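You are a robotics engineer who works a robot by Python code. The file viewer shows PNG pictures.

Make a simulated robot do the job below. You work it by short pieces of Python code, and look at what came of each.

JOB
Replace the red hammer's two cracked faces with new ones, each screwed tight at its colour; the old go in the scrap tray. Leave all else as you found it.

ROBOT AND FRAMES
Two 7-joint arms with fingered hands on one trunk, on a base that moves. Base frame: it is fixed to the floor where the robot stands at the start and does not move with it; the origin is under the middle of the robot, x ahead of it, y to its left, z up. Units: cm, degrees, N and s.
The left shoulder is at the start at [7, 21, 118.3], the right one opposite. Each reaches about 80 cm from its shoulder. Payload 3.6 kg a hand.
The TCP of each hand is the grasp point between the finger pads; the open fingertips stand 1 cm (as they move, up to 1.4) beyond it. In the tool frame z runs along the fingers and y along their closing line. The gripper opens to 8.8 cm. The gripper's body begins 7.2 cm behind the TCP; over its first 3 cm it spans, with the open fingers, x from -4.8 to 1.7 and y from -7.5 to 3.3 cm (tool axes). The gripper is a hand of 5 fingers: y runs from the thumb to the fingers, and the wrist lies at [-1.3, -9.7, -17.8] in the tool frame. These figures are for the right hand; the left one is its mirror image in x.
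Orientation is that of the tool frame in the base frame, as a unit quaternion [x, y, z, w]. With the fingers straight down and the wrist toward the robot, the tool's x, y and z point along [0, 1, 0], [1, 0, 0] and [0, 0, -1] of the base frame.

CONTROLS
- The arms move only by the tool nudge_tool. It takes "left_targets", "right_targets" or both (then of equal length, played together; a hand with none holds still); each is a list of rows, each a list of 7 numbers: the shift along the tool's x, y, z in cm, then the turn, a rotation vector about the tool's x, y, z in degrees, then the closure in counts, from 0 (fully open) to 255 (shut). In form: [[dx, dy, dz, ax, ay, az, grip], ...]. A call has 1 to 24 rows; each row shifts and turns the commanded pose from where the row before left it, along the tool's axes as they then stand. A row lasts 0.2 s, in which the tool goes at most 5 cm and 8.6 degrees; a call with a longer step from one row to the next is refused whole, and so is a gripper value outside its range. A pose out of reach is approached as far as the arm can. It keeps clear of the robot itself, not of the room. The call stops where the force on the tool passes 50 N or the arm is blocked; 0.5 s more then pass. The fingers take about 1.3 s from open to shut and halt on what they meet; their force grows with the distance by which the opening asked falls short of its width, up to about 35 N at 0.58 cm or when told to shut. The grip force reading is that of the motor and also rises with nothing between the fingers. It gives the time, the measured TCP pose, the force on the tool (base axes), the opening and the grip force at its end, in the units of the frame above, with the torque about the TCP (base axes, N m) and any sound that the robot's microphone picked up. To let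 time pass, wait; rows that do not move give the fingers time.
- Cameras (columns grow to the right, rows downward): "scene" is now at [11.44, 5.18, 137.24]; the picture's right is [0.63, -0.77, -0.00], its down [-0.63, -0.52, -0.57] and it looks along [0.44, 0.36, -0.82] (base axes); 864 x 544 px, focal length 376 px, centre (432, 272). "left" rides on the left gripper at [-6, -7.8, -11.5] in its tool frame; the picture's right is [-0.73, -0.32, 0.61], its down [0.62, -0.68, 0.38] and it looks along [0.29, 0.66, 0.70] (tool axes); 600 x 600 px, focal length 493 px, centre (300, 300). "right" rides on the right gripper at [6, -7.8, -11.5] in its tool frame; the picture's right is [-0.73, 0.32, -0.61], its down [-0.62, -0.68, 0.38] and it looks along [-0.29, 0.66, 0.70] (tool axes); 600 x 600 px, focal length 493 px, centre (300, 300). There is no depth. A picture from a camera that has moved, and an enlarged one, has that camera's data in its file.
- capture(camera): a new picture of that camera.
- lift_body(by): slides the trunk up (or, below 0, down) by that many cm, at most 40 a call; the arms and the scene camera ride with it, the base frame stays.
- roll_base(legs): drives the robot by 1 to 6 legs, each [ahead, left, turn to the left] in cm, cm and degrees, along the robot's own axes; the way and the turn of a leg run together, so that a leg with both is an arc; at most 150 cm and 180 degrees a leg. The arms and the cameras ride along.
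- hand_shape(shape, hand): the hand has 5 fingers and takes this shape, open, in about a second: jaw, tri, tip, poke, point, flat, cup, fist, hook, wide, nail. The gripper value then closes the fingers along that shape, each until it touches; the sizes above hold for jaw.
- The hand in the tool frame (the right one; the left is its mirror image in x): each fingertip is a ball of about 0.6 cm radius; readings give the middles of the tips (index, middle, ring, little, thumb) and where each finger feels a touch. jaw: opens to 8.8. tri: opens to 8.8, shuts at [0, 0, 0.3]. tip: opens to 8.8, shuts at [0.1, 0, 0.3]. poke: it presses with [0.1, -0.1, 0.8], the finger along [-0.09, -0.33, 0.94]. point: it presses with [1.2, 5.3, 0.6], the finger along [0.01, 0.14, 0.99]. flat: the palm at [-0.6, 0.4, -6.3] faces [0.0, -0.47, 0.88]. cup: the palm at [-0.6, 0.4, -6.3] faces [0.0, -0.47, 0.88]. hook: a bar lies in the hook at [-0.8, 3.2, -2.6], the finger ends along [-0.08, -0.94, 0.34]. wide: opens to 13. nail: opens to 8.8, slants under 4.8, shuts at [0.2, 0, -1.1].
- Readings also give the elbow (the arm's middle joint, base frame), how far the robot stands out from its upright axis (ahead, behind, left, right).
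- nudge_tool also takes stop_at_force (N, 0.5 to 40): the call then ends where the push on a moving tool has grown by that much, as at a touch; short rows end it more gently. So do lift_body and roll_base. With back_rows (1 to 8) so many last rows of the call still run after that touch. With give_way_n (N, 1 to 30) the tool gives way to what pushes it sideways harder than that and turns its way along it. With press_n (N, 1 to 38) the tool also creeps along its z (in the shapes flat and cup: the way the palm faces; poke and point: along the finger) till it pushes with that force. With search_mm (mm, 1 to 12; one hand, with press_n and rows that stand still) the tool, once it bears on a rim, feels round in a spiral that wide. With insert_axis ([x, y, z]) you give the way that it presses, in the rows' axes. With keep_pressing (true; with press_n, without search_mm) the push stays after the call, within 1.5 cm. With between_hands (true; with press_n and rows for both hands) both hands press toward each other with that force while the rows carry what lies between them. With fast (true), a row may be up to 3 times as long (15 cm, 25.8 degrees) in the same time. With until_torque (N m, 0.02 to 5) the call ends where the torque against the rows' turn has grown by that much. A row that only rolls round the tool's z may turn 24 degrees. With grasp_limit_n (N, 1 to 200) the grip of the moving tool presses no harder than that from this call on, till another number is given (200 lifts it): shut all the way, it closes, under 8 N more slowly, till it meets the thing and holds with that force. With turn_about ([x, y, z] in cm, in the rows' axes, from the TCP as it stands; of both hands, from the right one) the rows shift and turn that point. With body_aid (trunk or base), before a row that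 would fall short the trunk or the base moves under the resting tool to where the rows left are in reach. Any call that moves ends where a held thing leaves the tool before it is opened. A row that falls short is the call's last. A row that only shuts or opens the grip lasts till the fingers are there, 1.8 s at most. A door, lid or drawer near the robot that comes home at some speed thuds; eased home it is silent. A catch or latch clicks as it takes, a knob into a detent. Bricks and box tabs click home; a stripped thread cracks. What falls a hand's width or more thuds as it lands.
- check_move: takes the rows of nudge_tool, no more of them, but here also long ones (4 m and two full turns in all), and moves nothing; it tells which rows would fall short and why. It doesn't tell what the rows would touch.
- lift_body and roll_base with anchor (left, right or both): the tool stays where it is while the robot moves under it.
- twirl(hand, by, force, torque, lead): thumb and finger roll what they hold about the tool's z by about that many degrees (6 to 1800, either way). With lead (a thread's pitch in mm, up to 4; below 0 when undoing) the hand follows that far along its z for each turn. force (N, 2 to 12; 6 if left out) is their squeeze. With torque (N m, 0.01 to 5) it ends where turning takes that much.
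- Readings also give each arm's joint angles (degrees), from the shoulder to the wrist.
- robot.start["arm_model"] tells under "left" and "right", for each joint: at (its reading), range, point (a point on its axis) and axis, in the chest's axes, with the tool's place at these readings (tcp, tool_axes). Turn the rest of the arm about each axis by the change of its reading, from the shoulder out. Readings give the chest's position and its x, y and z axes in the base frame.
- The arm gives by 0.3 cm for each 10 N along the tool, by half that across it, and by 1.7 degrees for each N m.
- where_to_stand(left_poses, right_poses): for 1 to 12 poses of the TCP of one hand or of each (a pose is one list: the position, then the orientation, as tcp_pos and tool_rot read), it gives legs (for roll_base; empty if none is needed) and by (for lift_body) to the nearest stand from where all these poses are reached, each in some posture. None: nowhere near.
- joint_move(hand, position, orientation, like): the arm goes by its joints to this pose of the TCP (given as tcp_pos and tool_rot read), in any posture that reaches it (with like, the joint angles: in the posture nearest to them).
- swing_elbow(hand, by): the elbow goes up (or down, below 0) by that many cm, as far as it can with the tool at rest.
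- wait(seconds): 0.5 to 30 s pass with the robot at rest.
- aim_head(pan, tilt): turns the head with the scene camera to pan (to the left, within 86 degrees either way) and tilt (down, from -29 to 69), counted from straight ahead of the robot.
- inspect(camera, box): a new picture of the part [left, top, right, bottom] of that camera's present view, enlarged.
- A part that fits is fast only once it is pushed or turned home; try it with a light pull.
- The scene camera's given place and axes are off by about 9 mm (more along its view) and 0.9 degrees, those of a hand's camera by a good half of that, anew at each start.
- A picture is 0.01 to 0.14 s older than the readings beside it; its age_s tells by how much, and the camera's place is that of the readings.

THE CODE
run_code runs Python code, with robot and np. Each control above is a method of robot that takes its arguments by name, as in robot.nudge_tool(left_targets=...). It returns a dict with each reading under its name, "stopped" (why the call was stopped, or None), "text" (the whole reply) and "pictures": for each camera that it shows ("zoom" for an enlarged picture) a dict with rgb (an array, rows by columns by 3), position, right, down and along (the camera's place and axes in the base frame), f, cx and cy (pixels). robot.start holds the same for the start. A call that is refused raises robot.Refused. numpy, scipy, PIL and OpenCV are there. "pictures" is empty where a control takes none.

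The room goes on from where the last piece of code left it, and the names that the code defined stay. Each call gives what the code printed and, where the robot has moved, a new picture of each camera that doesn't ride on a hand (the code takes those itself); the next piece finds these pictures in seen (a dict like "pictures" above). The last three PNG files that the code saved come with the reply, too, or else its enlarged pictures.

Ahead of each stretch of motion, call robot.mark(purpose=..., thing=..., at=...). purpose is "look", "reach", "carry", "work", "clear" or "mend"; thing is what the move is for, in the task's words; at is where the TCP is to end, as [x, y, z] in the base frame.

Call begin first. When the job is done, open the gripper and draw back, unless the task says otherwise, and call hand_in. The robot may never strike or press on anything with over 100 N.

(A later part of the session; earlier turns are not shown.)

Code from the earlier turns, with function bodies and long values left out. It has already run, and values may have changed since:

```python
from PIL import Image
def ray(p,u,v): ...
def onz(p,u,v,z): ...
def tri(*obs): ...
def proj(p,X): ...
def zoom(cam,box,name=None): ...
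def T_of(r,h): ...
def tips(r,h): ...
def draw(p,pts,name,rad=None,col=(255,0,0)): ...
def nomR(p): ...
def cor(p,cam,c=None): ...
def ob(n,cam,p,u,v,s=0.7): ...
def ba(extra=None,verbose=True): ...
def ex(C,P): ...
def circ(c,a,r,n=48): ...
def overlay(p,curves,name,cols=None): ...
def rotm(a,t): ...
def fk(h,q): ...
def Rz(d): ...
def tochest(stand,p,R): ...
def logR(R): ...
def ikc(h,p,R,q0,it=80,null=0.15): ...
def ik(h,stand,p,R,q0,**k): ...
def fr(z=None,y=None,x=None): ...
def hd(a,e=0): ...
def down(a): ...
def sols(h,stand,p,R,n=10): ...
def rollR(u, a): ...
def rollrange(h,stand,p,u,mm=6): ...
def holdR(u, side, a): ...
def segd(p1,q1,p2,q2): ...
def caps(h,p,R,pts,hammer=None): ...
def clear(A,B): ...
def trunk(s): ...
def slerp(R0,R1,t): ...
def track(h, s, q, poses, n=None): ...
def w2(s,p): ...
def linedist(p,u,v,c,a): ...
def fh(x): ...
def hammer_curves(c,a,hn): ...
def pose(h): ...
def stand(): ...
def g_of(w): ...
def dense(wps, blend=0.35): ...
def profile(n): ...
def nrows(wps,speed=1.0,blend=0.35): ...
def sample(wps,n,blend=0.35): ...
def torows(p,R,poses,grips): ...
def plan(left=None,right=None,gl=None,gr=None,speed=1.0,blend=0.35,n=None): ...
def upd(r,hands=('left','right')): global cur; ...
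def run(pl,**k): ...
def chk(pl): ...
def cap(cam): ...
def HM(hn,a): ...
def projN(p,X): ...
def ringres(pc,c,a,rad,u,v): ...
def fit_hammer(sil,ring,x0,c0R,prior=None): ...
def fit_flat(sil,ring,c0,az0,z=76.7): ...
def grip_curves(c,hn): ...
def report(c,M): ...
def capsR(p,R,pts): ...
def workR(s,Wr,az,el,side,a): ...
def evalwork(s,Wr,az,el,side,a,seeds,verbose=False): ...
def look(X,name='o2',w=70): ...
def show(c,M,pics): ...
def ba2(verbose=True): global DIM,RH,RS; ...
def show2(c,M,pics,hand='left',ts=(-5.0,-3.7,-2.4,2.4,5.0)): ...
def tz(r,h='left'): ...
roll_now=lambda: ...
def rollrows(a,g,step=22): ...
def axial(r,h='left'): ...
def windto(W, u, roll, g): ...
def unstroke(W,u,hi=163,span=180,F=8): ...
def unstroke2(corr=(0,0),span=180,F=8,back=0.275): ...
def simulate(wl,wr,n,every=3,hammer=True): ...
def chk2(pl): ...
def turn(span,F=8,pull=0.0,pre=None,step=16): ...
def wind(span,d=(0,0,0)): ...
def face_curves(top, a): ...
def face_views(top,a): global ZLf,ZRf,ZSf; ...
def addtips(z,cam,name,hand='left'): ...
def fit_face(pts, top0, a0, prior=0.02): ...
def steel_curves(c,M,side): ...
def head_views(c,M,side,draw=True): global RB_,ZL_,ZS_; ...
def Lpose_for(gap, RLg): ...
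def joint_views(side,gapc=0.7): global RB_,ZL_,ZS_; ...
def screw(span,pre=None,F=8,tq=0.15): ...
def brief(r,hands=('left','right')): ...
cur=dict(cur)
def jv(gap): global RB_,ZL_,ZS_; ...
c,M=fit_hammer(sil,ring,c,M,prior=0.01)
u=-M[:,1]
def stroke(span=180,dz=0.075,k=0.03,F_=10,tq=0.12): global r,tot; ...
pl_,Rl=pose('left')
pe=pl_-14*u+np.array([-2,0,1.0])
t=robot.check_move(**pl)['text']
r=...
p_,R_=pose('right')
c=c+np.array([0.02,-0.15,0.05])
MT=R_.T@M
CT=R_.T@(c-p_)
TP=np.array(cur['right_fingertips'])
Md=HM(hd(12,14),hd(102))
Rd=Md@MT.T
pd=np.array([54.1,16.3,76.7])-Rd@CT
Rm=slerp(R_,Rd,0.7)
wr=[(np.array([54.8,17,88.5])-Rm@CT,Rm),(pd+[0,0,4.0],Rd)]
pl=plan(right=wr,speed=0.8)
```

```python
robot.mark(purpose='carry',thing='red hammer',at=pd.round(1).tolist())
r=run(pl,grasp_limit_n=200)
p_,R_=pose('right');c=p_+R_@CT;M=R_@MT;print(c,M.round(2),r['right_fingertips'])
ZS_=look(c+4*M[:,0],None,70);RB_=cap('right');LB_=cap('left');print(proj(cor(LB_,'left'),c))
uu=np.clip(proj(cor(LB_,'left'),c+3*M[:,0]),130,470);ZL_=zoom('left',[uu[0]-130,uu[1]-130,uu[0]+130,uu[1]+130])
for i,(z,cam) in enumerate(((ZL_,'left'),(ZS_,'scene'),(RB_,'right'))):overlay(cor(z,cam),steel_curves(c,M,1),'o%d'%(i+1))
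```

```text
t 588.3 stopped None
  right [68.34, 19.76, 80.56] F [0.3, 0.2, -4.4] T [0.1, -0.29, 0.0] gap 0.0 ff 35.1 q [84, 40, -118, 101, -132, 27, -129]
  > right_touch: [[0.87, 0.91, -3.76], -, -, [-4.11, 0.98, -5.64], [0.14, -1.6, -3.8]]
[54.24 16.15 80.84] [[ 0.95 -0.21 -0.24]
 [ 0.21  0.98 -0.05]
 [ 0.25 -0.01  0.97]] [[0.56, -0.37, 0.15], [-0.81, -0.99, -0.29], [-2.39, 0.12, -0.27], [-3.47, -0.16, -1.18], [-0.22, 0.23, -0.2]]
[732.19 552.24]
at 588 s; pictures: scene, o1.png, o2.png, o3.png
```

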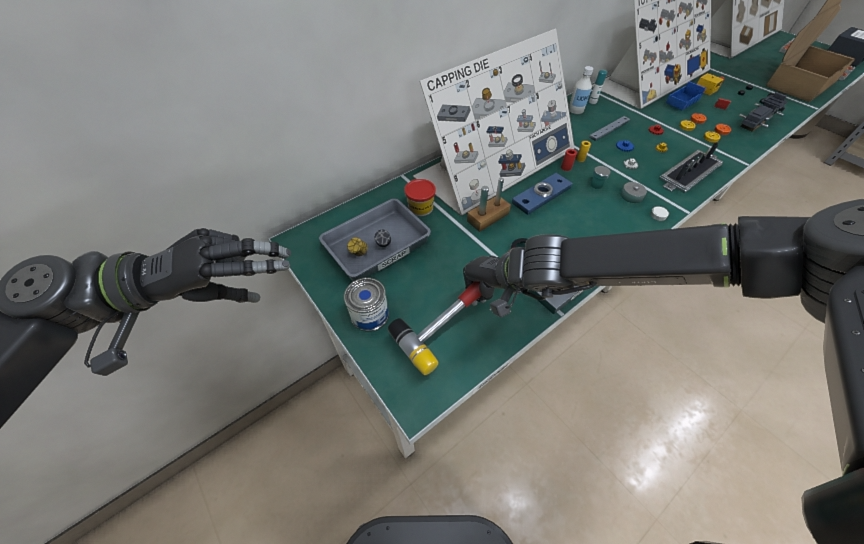

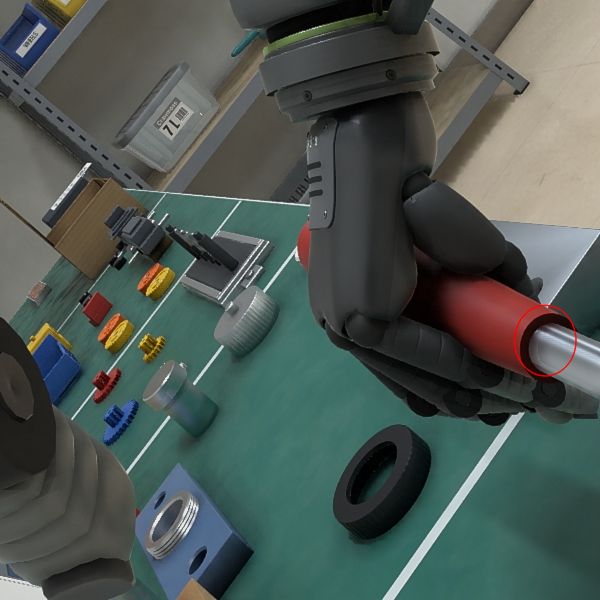

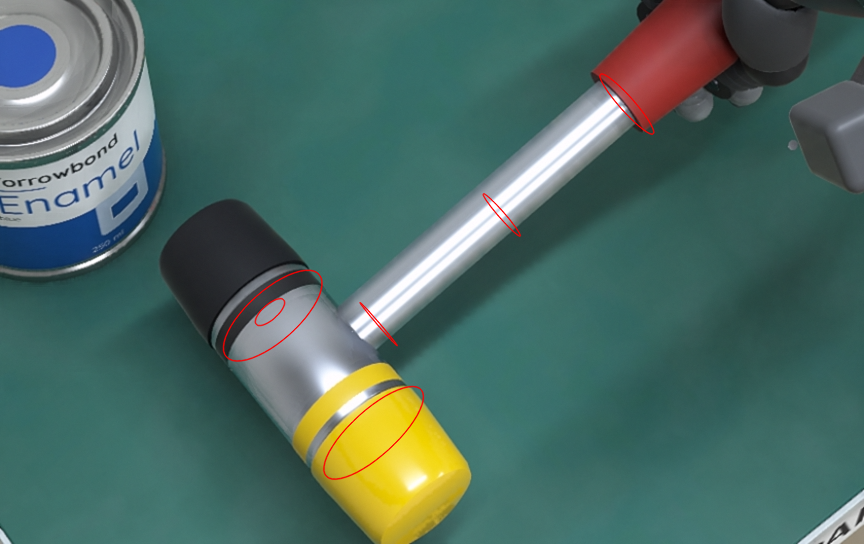

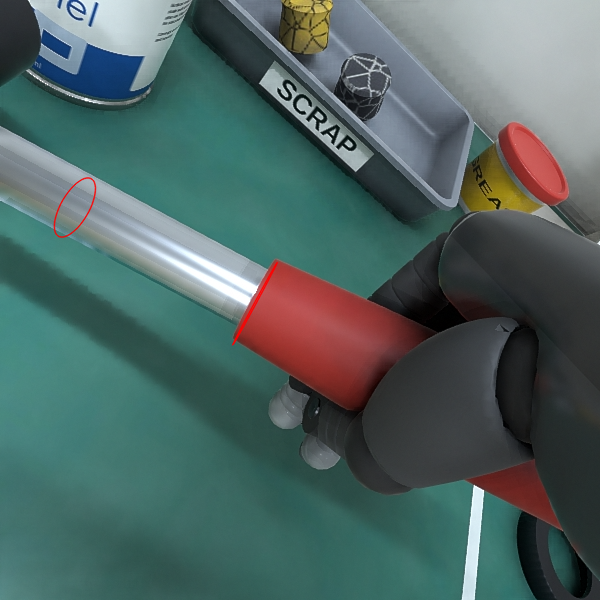

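```python
p_,R_=pose('right');d=R_.T@np.array([0,0,-1.0]);s=R_.T@np.array([-0.1,0.05,0])
rows=[list(d*0.8+s)+[0,0,0,255]]+[list(d*k)+[0,0,0,255] for k in (1.1,0.9,0.5,0.35,0.25,0.2,0.15)]
r=run({'right_targets':rows},stop_at_force=2.5)
p_,R_=pose('right');c=p_+R_@CT;M=R_@MT;print(c,(p_+np.array(r['right_fingertips'])@R_.T)[:,2])
z=look(c+7*M[:,0],None,100);overlay(cor(z,'scene'),steel_curves(c,M,1),'o2')
```

```text
t 590.8 stopped None
  right [68.23, 19.84, 76.18] F [0.2, 0.5, -2.7] T [-0.05, -0.02, 0.0] gap 0.0 ff 35.5 q [76, 38, -116, 95, -137, 23, -128]
  > right_touch: [[0.8, 0.89, -3.72], -, -, [-4.07, 1.03, -5.59], [0.02, -1.71, -4.2]]
[54.1  16.34 76.65] [76.07 76.39 76.24 77.05 76.36]
at 591 s; pictures: scene, o2.png
```

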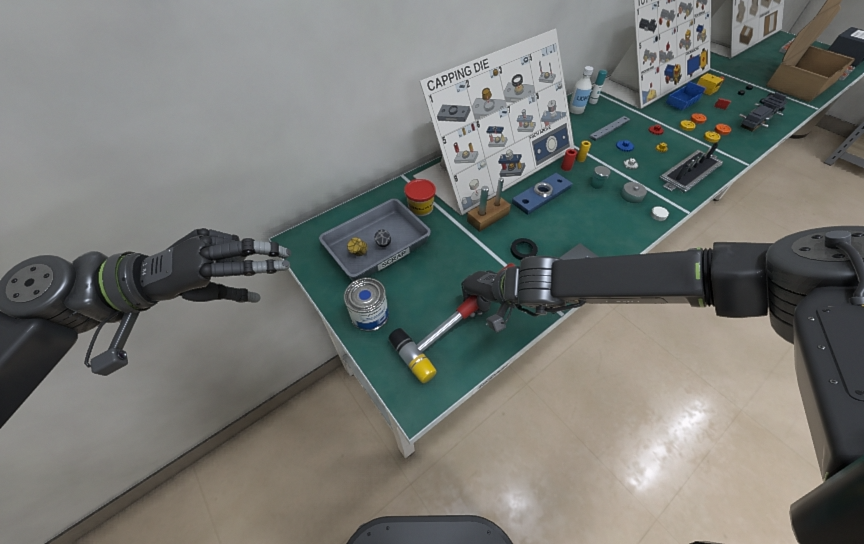

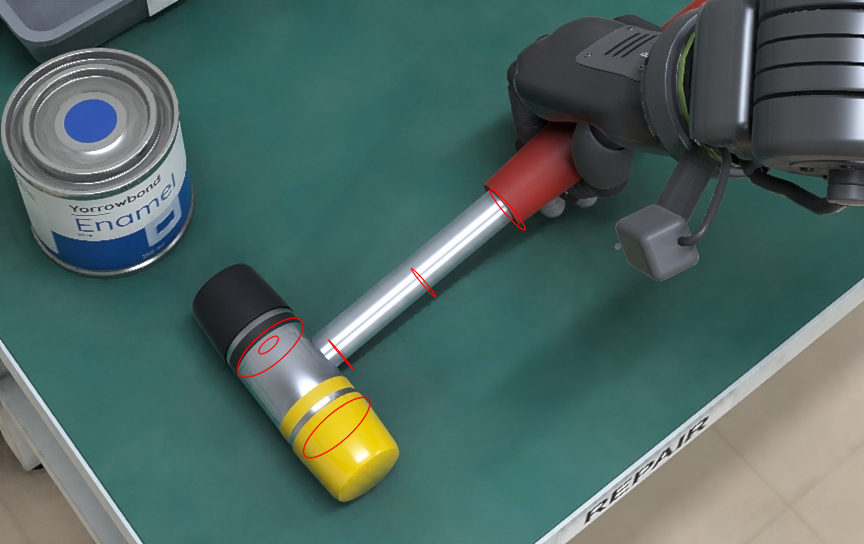

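```python
robot.mark(purpose='clear',thing='red hammer',at=[68.2,19.8,76.2])
rows=[[0,0,0,0,0,0,g] for g in (235,220,207,195,183,171,158,140,112)]
r=run({'right_targets':rows})
print(r['right_fingertips'])
z=look(c+10*M[:,0],'o2',110)
b=cap('right');Image.fromarray(b['rgb']).save('o3.png')
```

```text
t 594.4 stopped None
  right [68.23, 19.96, 76.08] F [0.25, -0.01, -1.29] T [-0.01, 0.02, -0.01] gap 4.76 ff 0.1 q [76, 38, -116, 95, -138, 24, -127]
[[0.51, 3.03, 0.33], [-0.84, 2.97, 0.32], [-2.26, 3.02, 0.11], [-3.69, 3.23, -1.01], [0.01, -3.07, 0.18]]
at 594 s; pictures: scene, o2.png, o3.png
```

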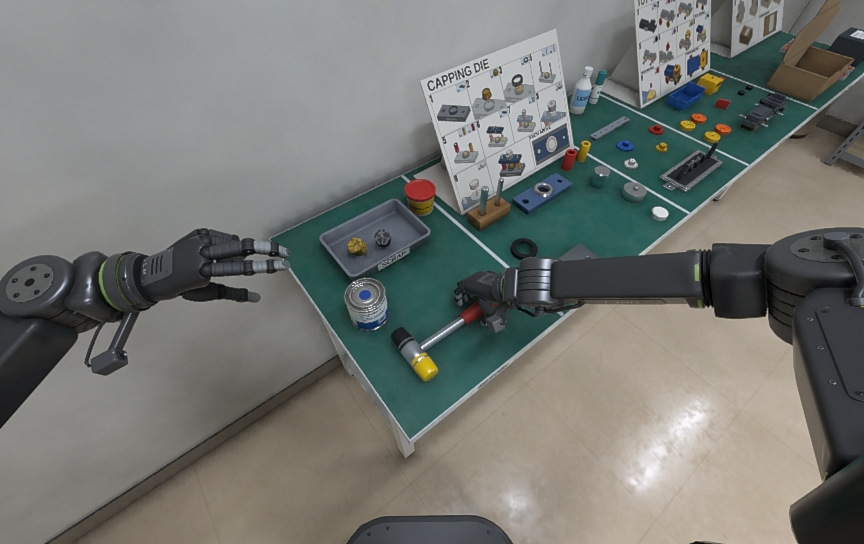

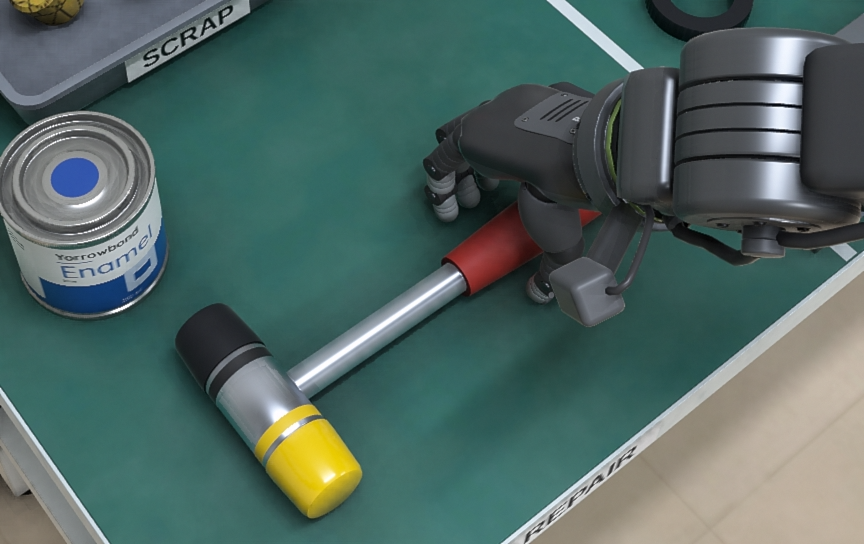

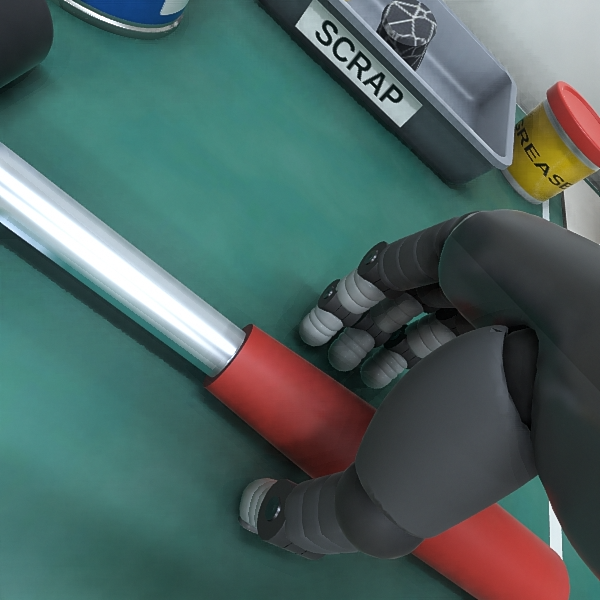

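```python
p_,R_=pose('right');pe=np.array([73,9,96.])
robot.mark(purpose='clear',thing='red hammer',at=pe.tolist())
pl=plan(right=[(p_+[0,0,9],R_),(pe,R_)],gr=[112,112,112,60,0],speed=0.8)
t=robot.check_move(**pl)['text'];print(t)
if 'every row is in reach' in t:
    r=run(pl)
    Z1=look(np.array([54.3,16.4,76.7]),'o1',42)
    Z2=look(np.array([58.6,45.7,76.]),'o2',70)
    Z3=look(np.array([70,24,76.]),'o3',150)
```

```text
every row is in reach
right fingertips at the last pose, as now bent (base frame): [[71.9, 11.8, 95.8], [73.3, 12.1, 95.7], [74.6, 12.4, 95.9], [75.9, 12.9, 96.8], [73.7, 5.9, 95.8]]
t 596.7 stopped None
  right [72.98, 8.79, 96.06] F [-0.6, 0.8, 0.0] T [0.0, 0.0, 0.0] gap 8.73 ff 0.0 q [109, 70, -122, 130, -108, 39, -150]
at 597 s; pictures: scene, o1.png, o2.png, o3.png
```

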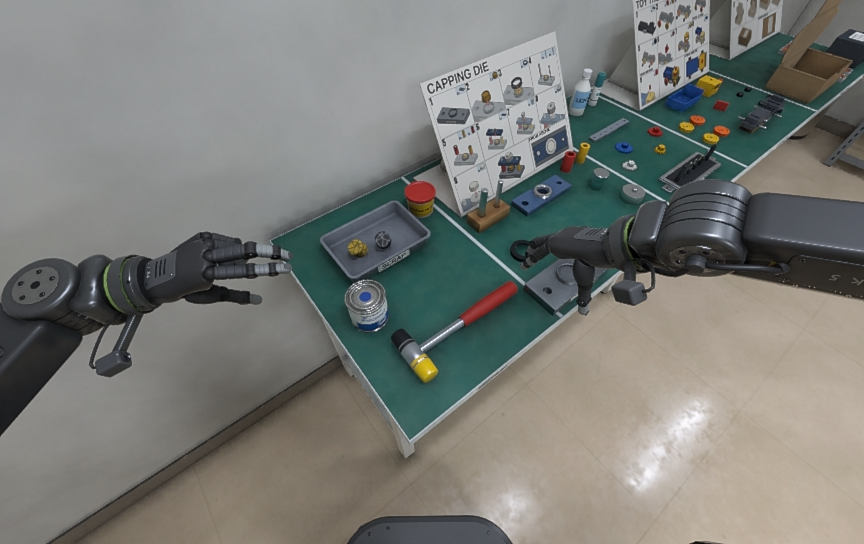

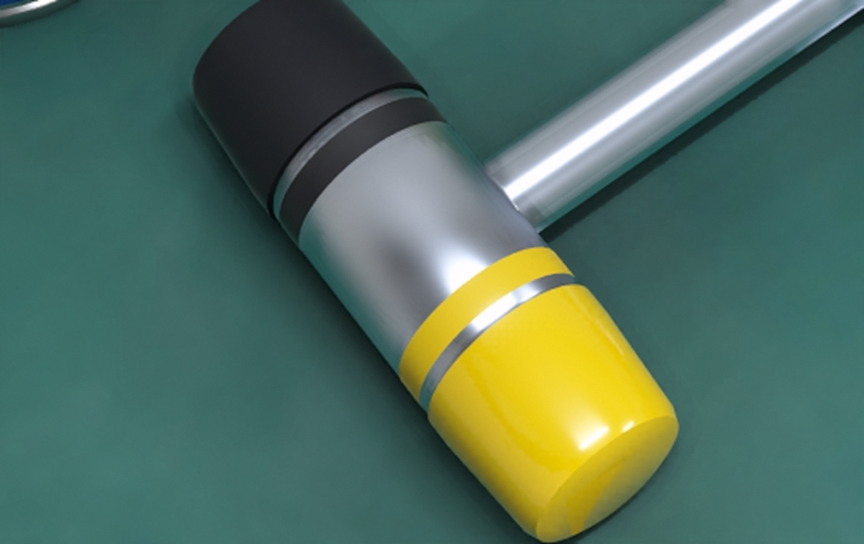

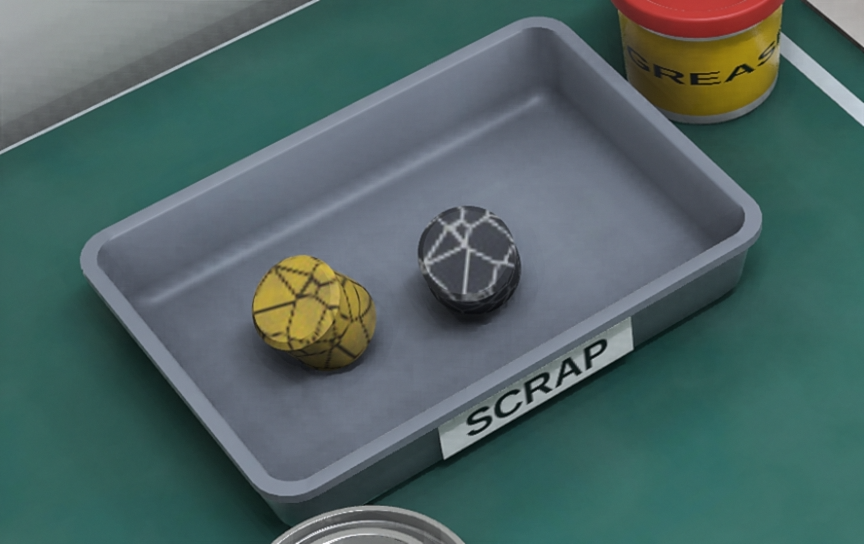

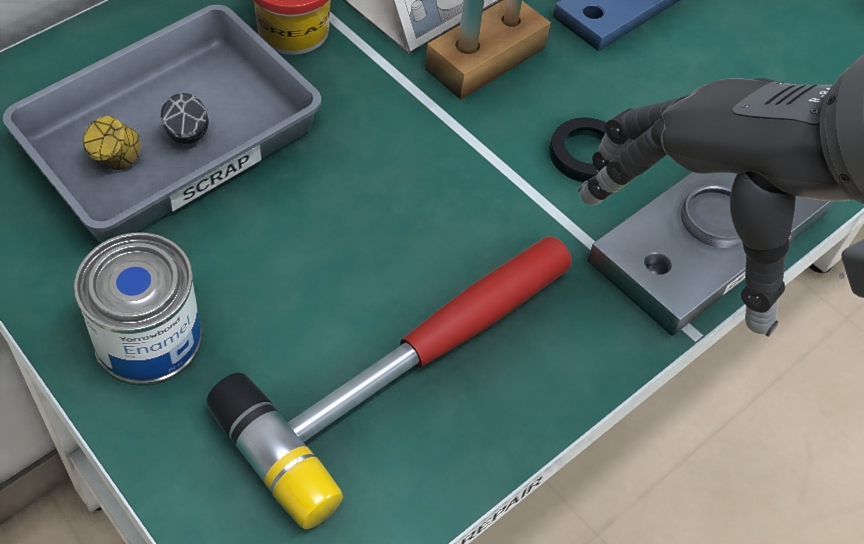

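```python
sil=[(Z1,'scene','s',*q) for q in((487,167),(725,3),(541,233),(860,10))]+[(Z1,'scene','h',*q) for q in((300,249),(399,372),(446,122),(546,246))]+[(Z3,'scene','g',500,266),(Z3,'scene','g',525,310)]
HC2,HAz2=fit_flat(sil,[],np.array([54.2,16.4,76.65]),12,z=76.65);print(HC2,HAz2)
Mf=HM(hd(HAz2,-0.4),hd(HAz2+90));q=cor(Z1,'scene');a=Mf[:,1]
def tfit(px,rad,t0):
    from scipy.optimize import minimize_scalar
    return round(minimize_scalar(lambda t:sum(ringres(q,HC2+t*a,a,rad,*p)**2 for p in px),bounds=(t0-0.7,t0+0.7),method='bounded').x,2)
print('black face edge',tfit([(320,128),(370,95),(285,172)],1.72,2.4),'black band',tfit([(335,135),(385,105)],1.68,2.2),tfit([(350,160),(400,130)],1.68,1.75))
print('yellow face edge',tfit([(480,335),(530,299),(445,378)],1.72,-2.4),'yellow band',tfit([(472,320),(525,283)],1.68,-2.2),tfit([(450,297),(505,257)],1.68,-1.75))
overlay(q,[circ(HC2+t*a,a,1.72) for t in(-2.4,2.4)]+[circ(HC2+t*a,a,1.53) for t in(-5.15,5.15)],'o1')
Image.fromarray(robot.start['pictures']['scene']['rgb']).save('o2.png')
```

```text
res [-0.06  0.02  0.   -0.09  0.02 -0.07 -0.04 -0.02  0.14  0.19]
[54.28 16.87 76.65] 9.888857517202801
black face edge 2.38 black band 2.13 1.58
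yellow face edge -2.38 yellow band -2.05 -1.47
at 597 s; pictures: o1.png, o2.png
```

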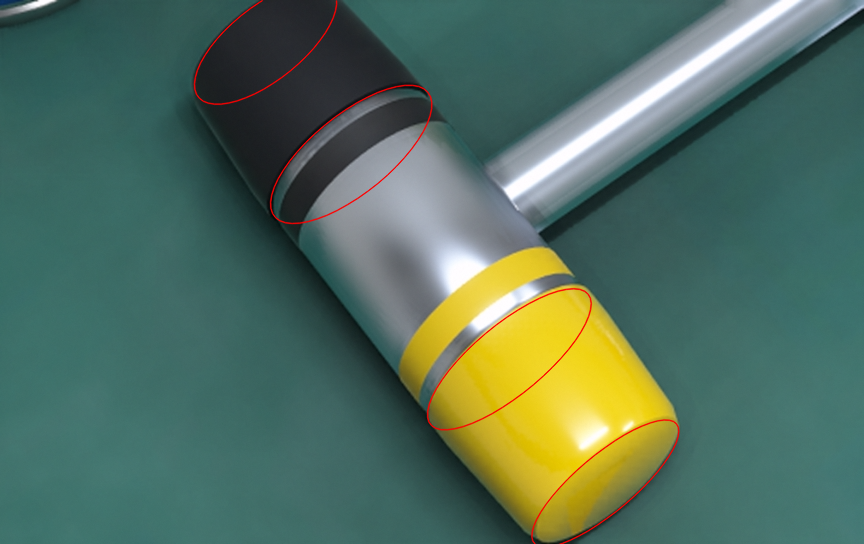

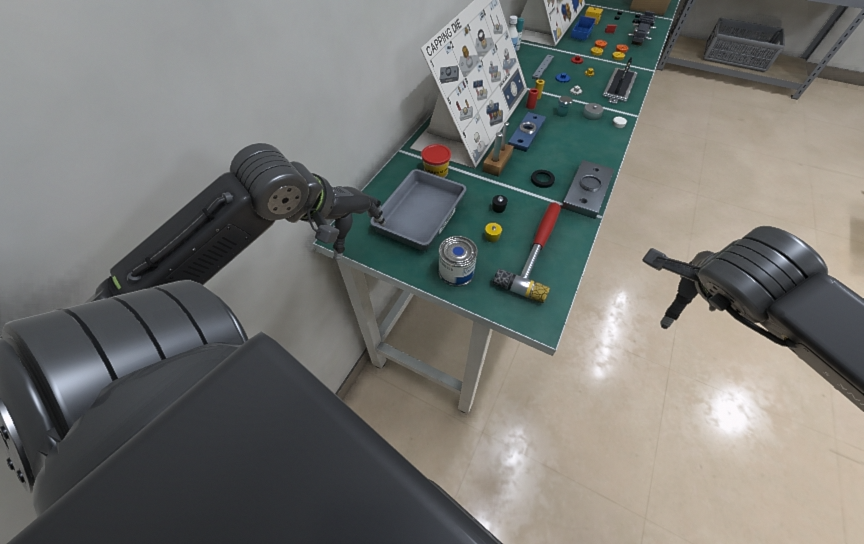

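Request:
hand_in()

```text
Handed in.
```

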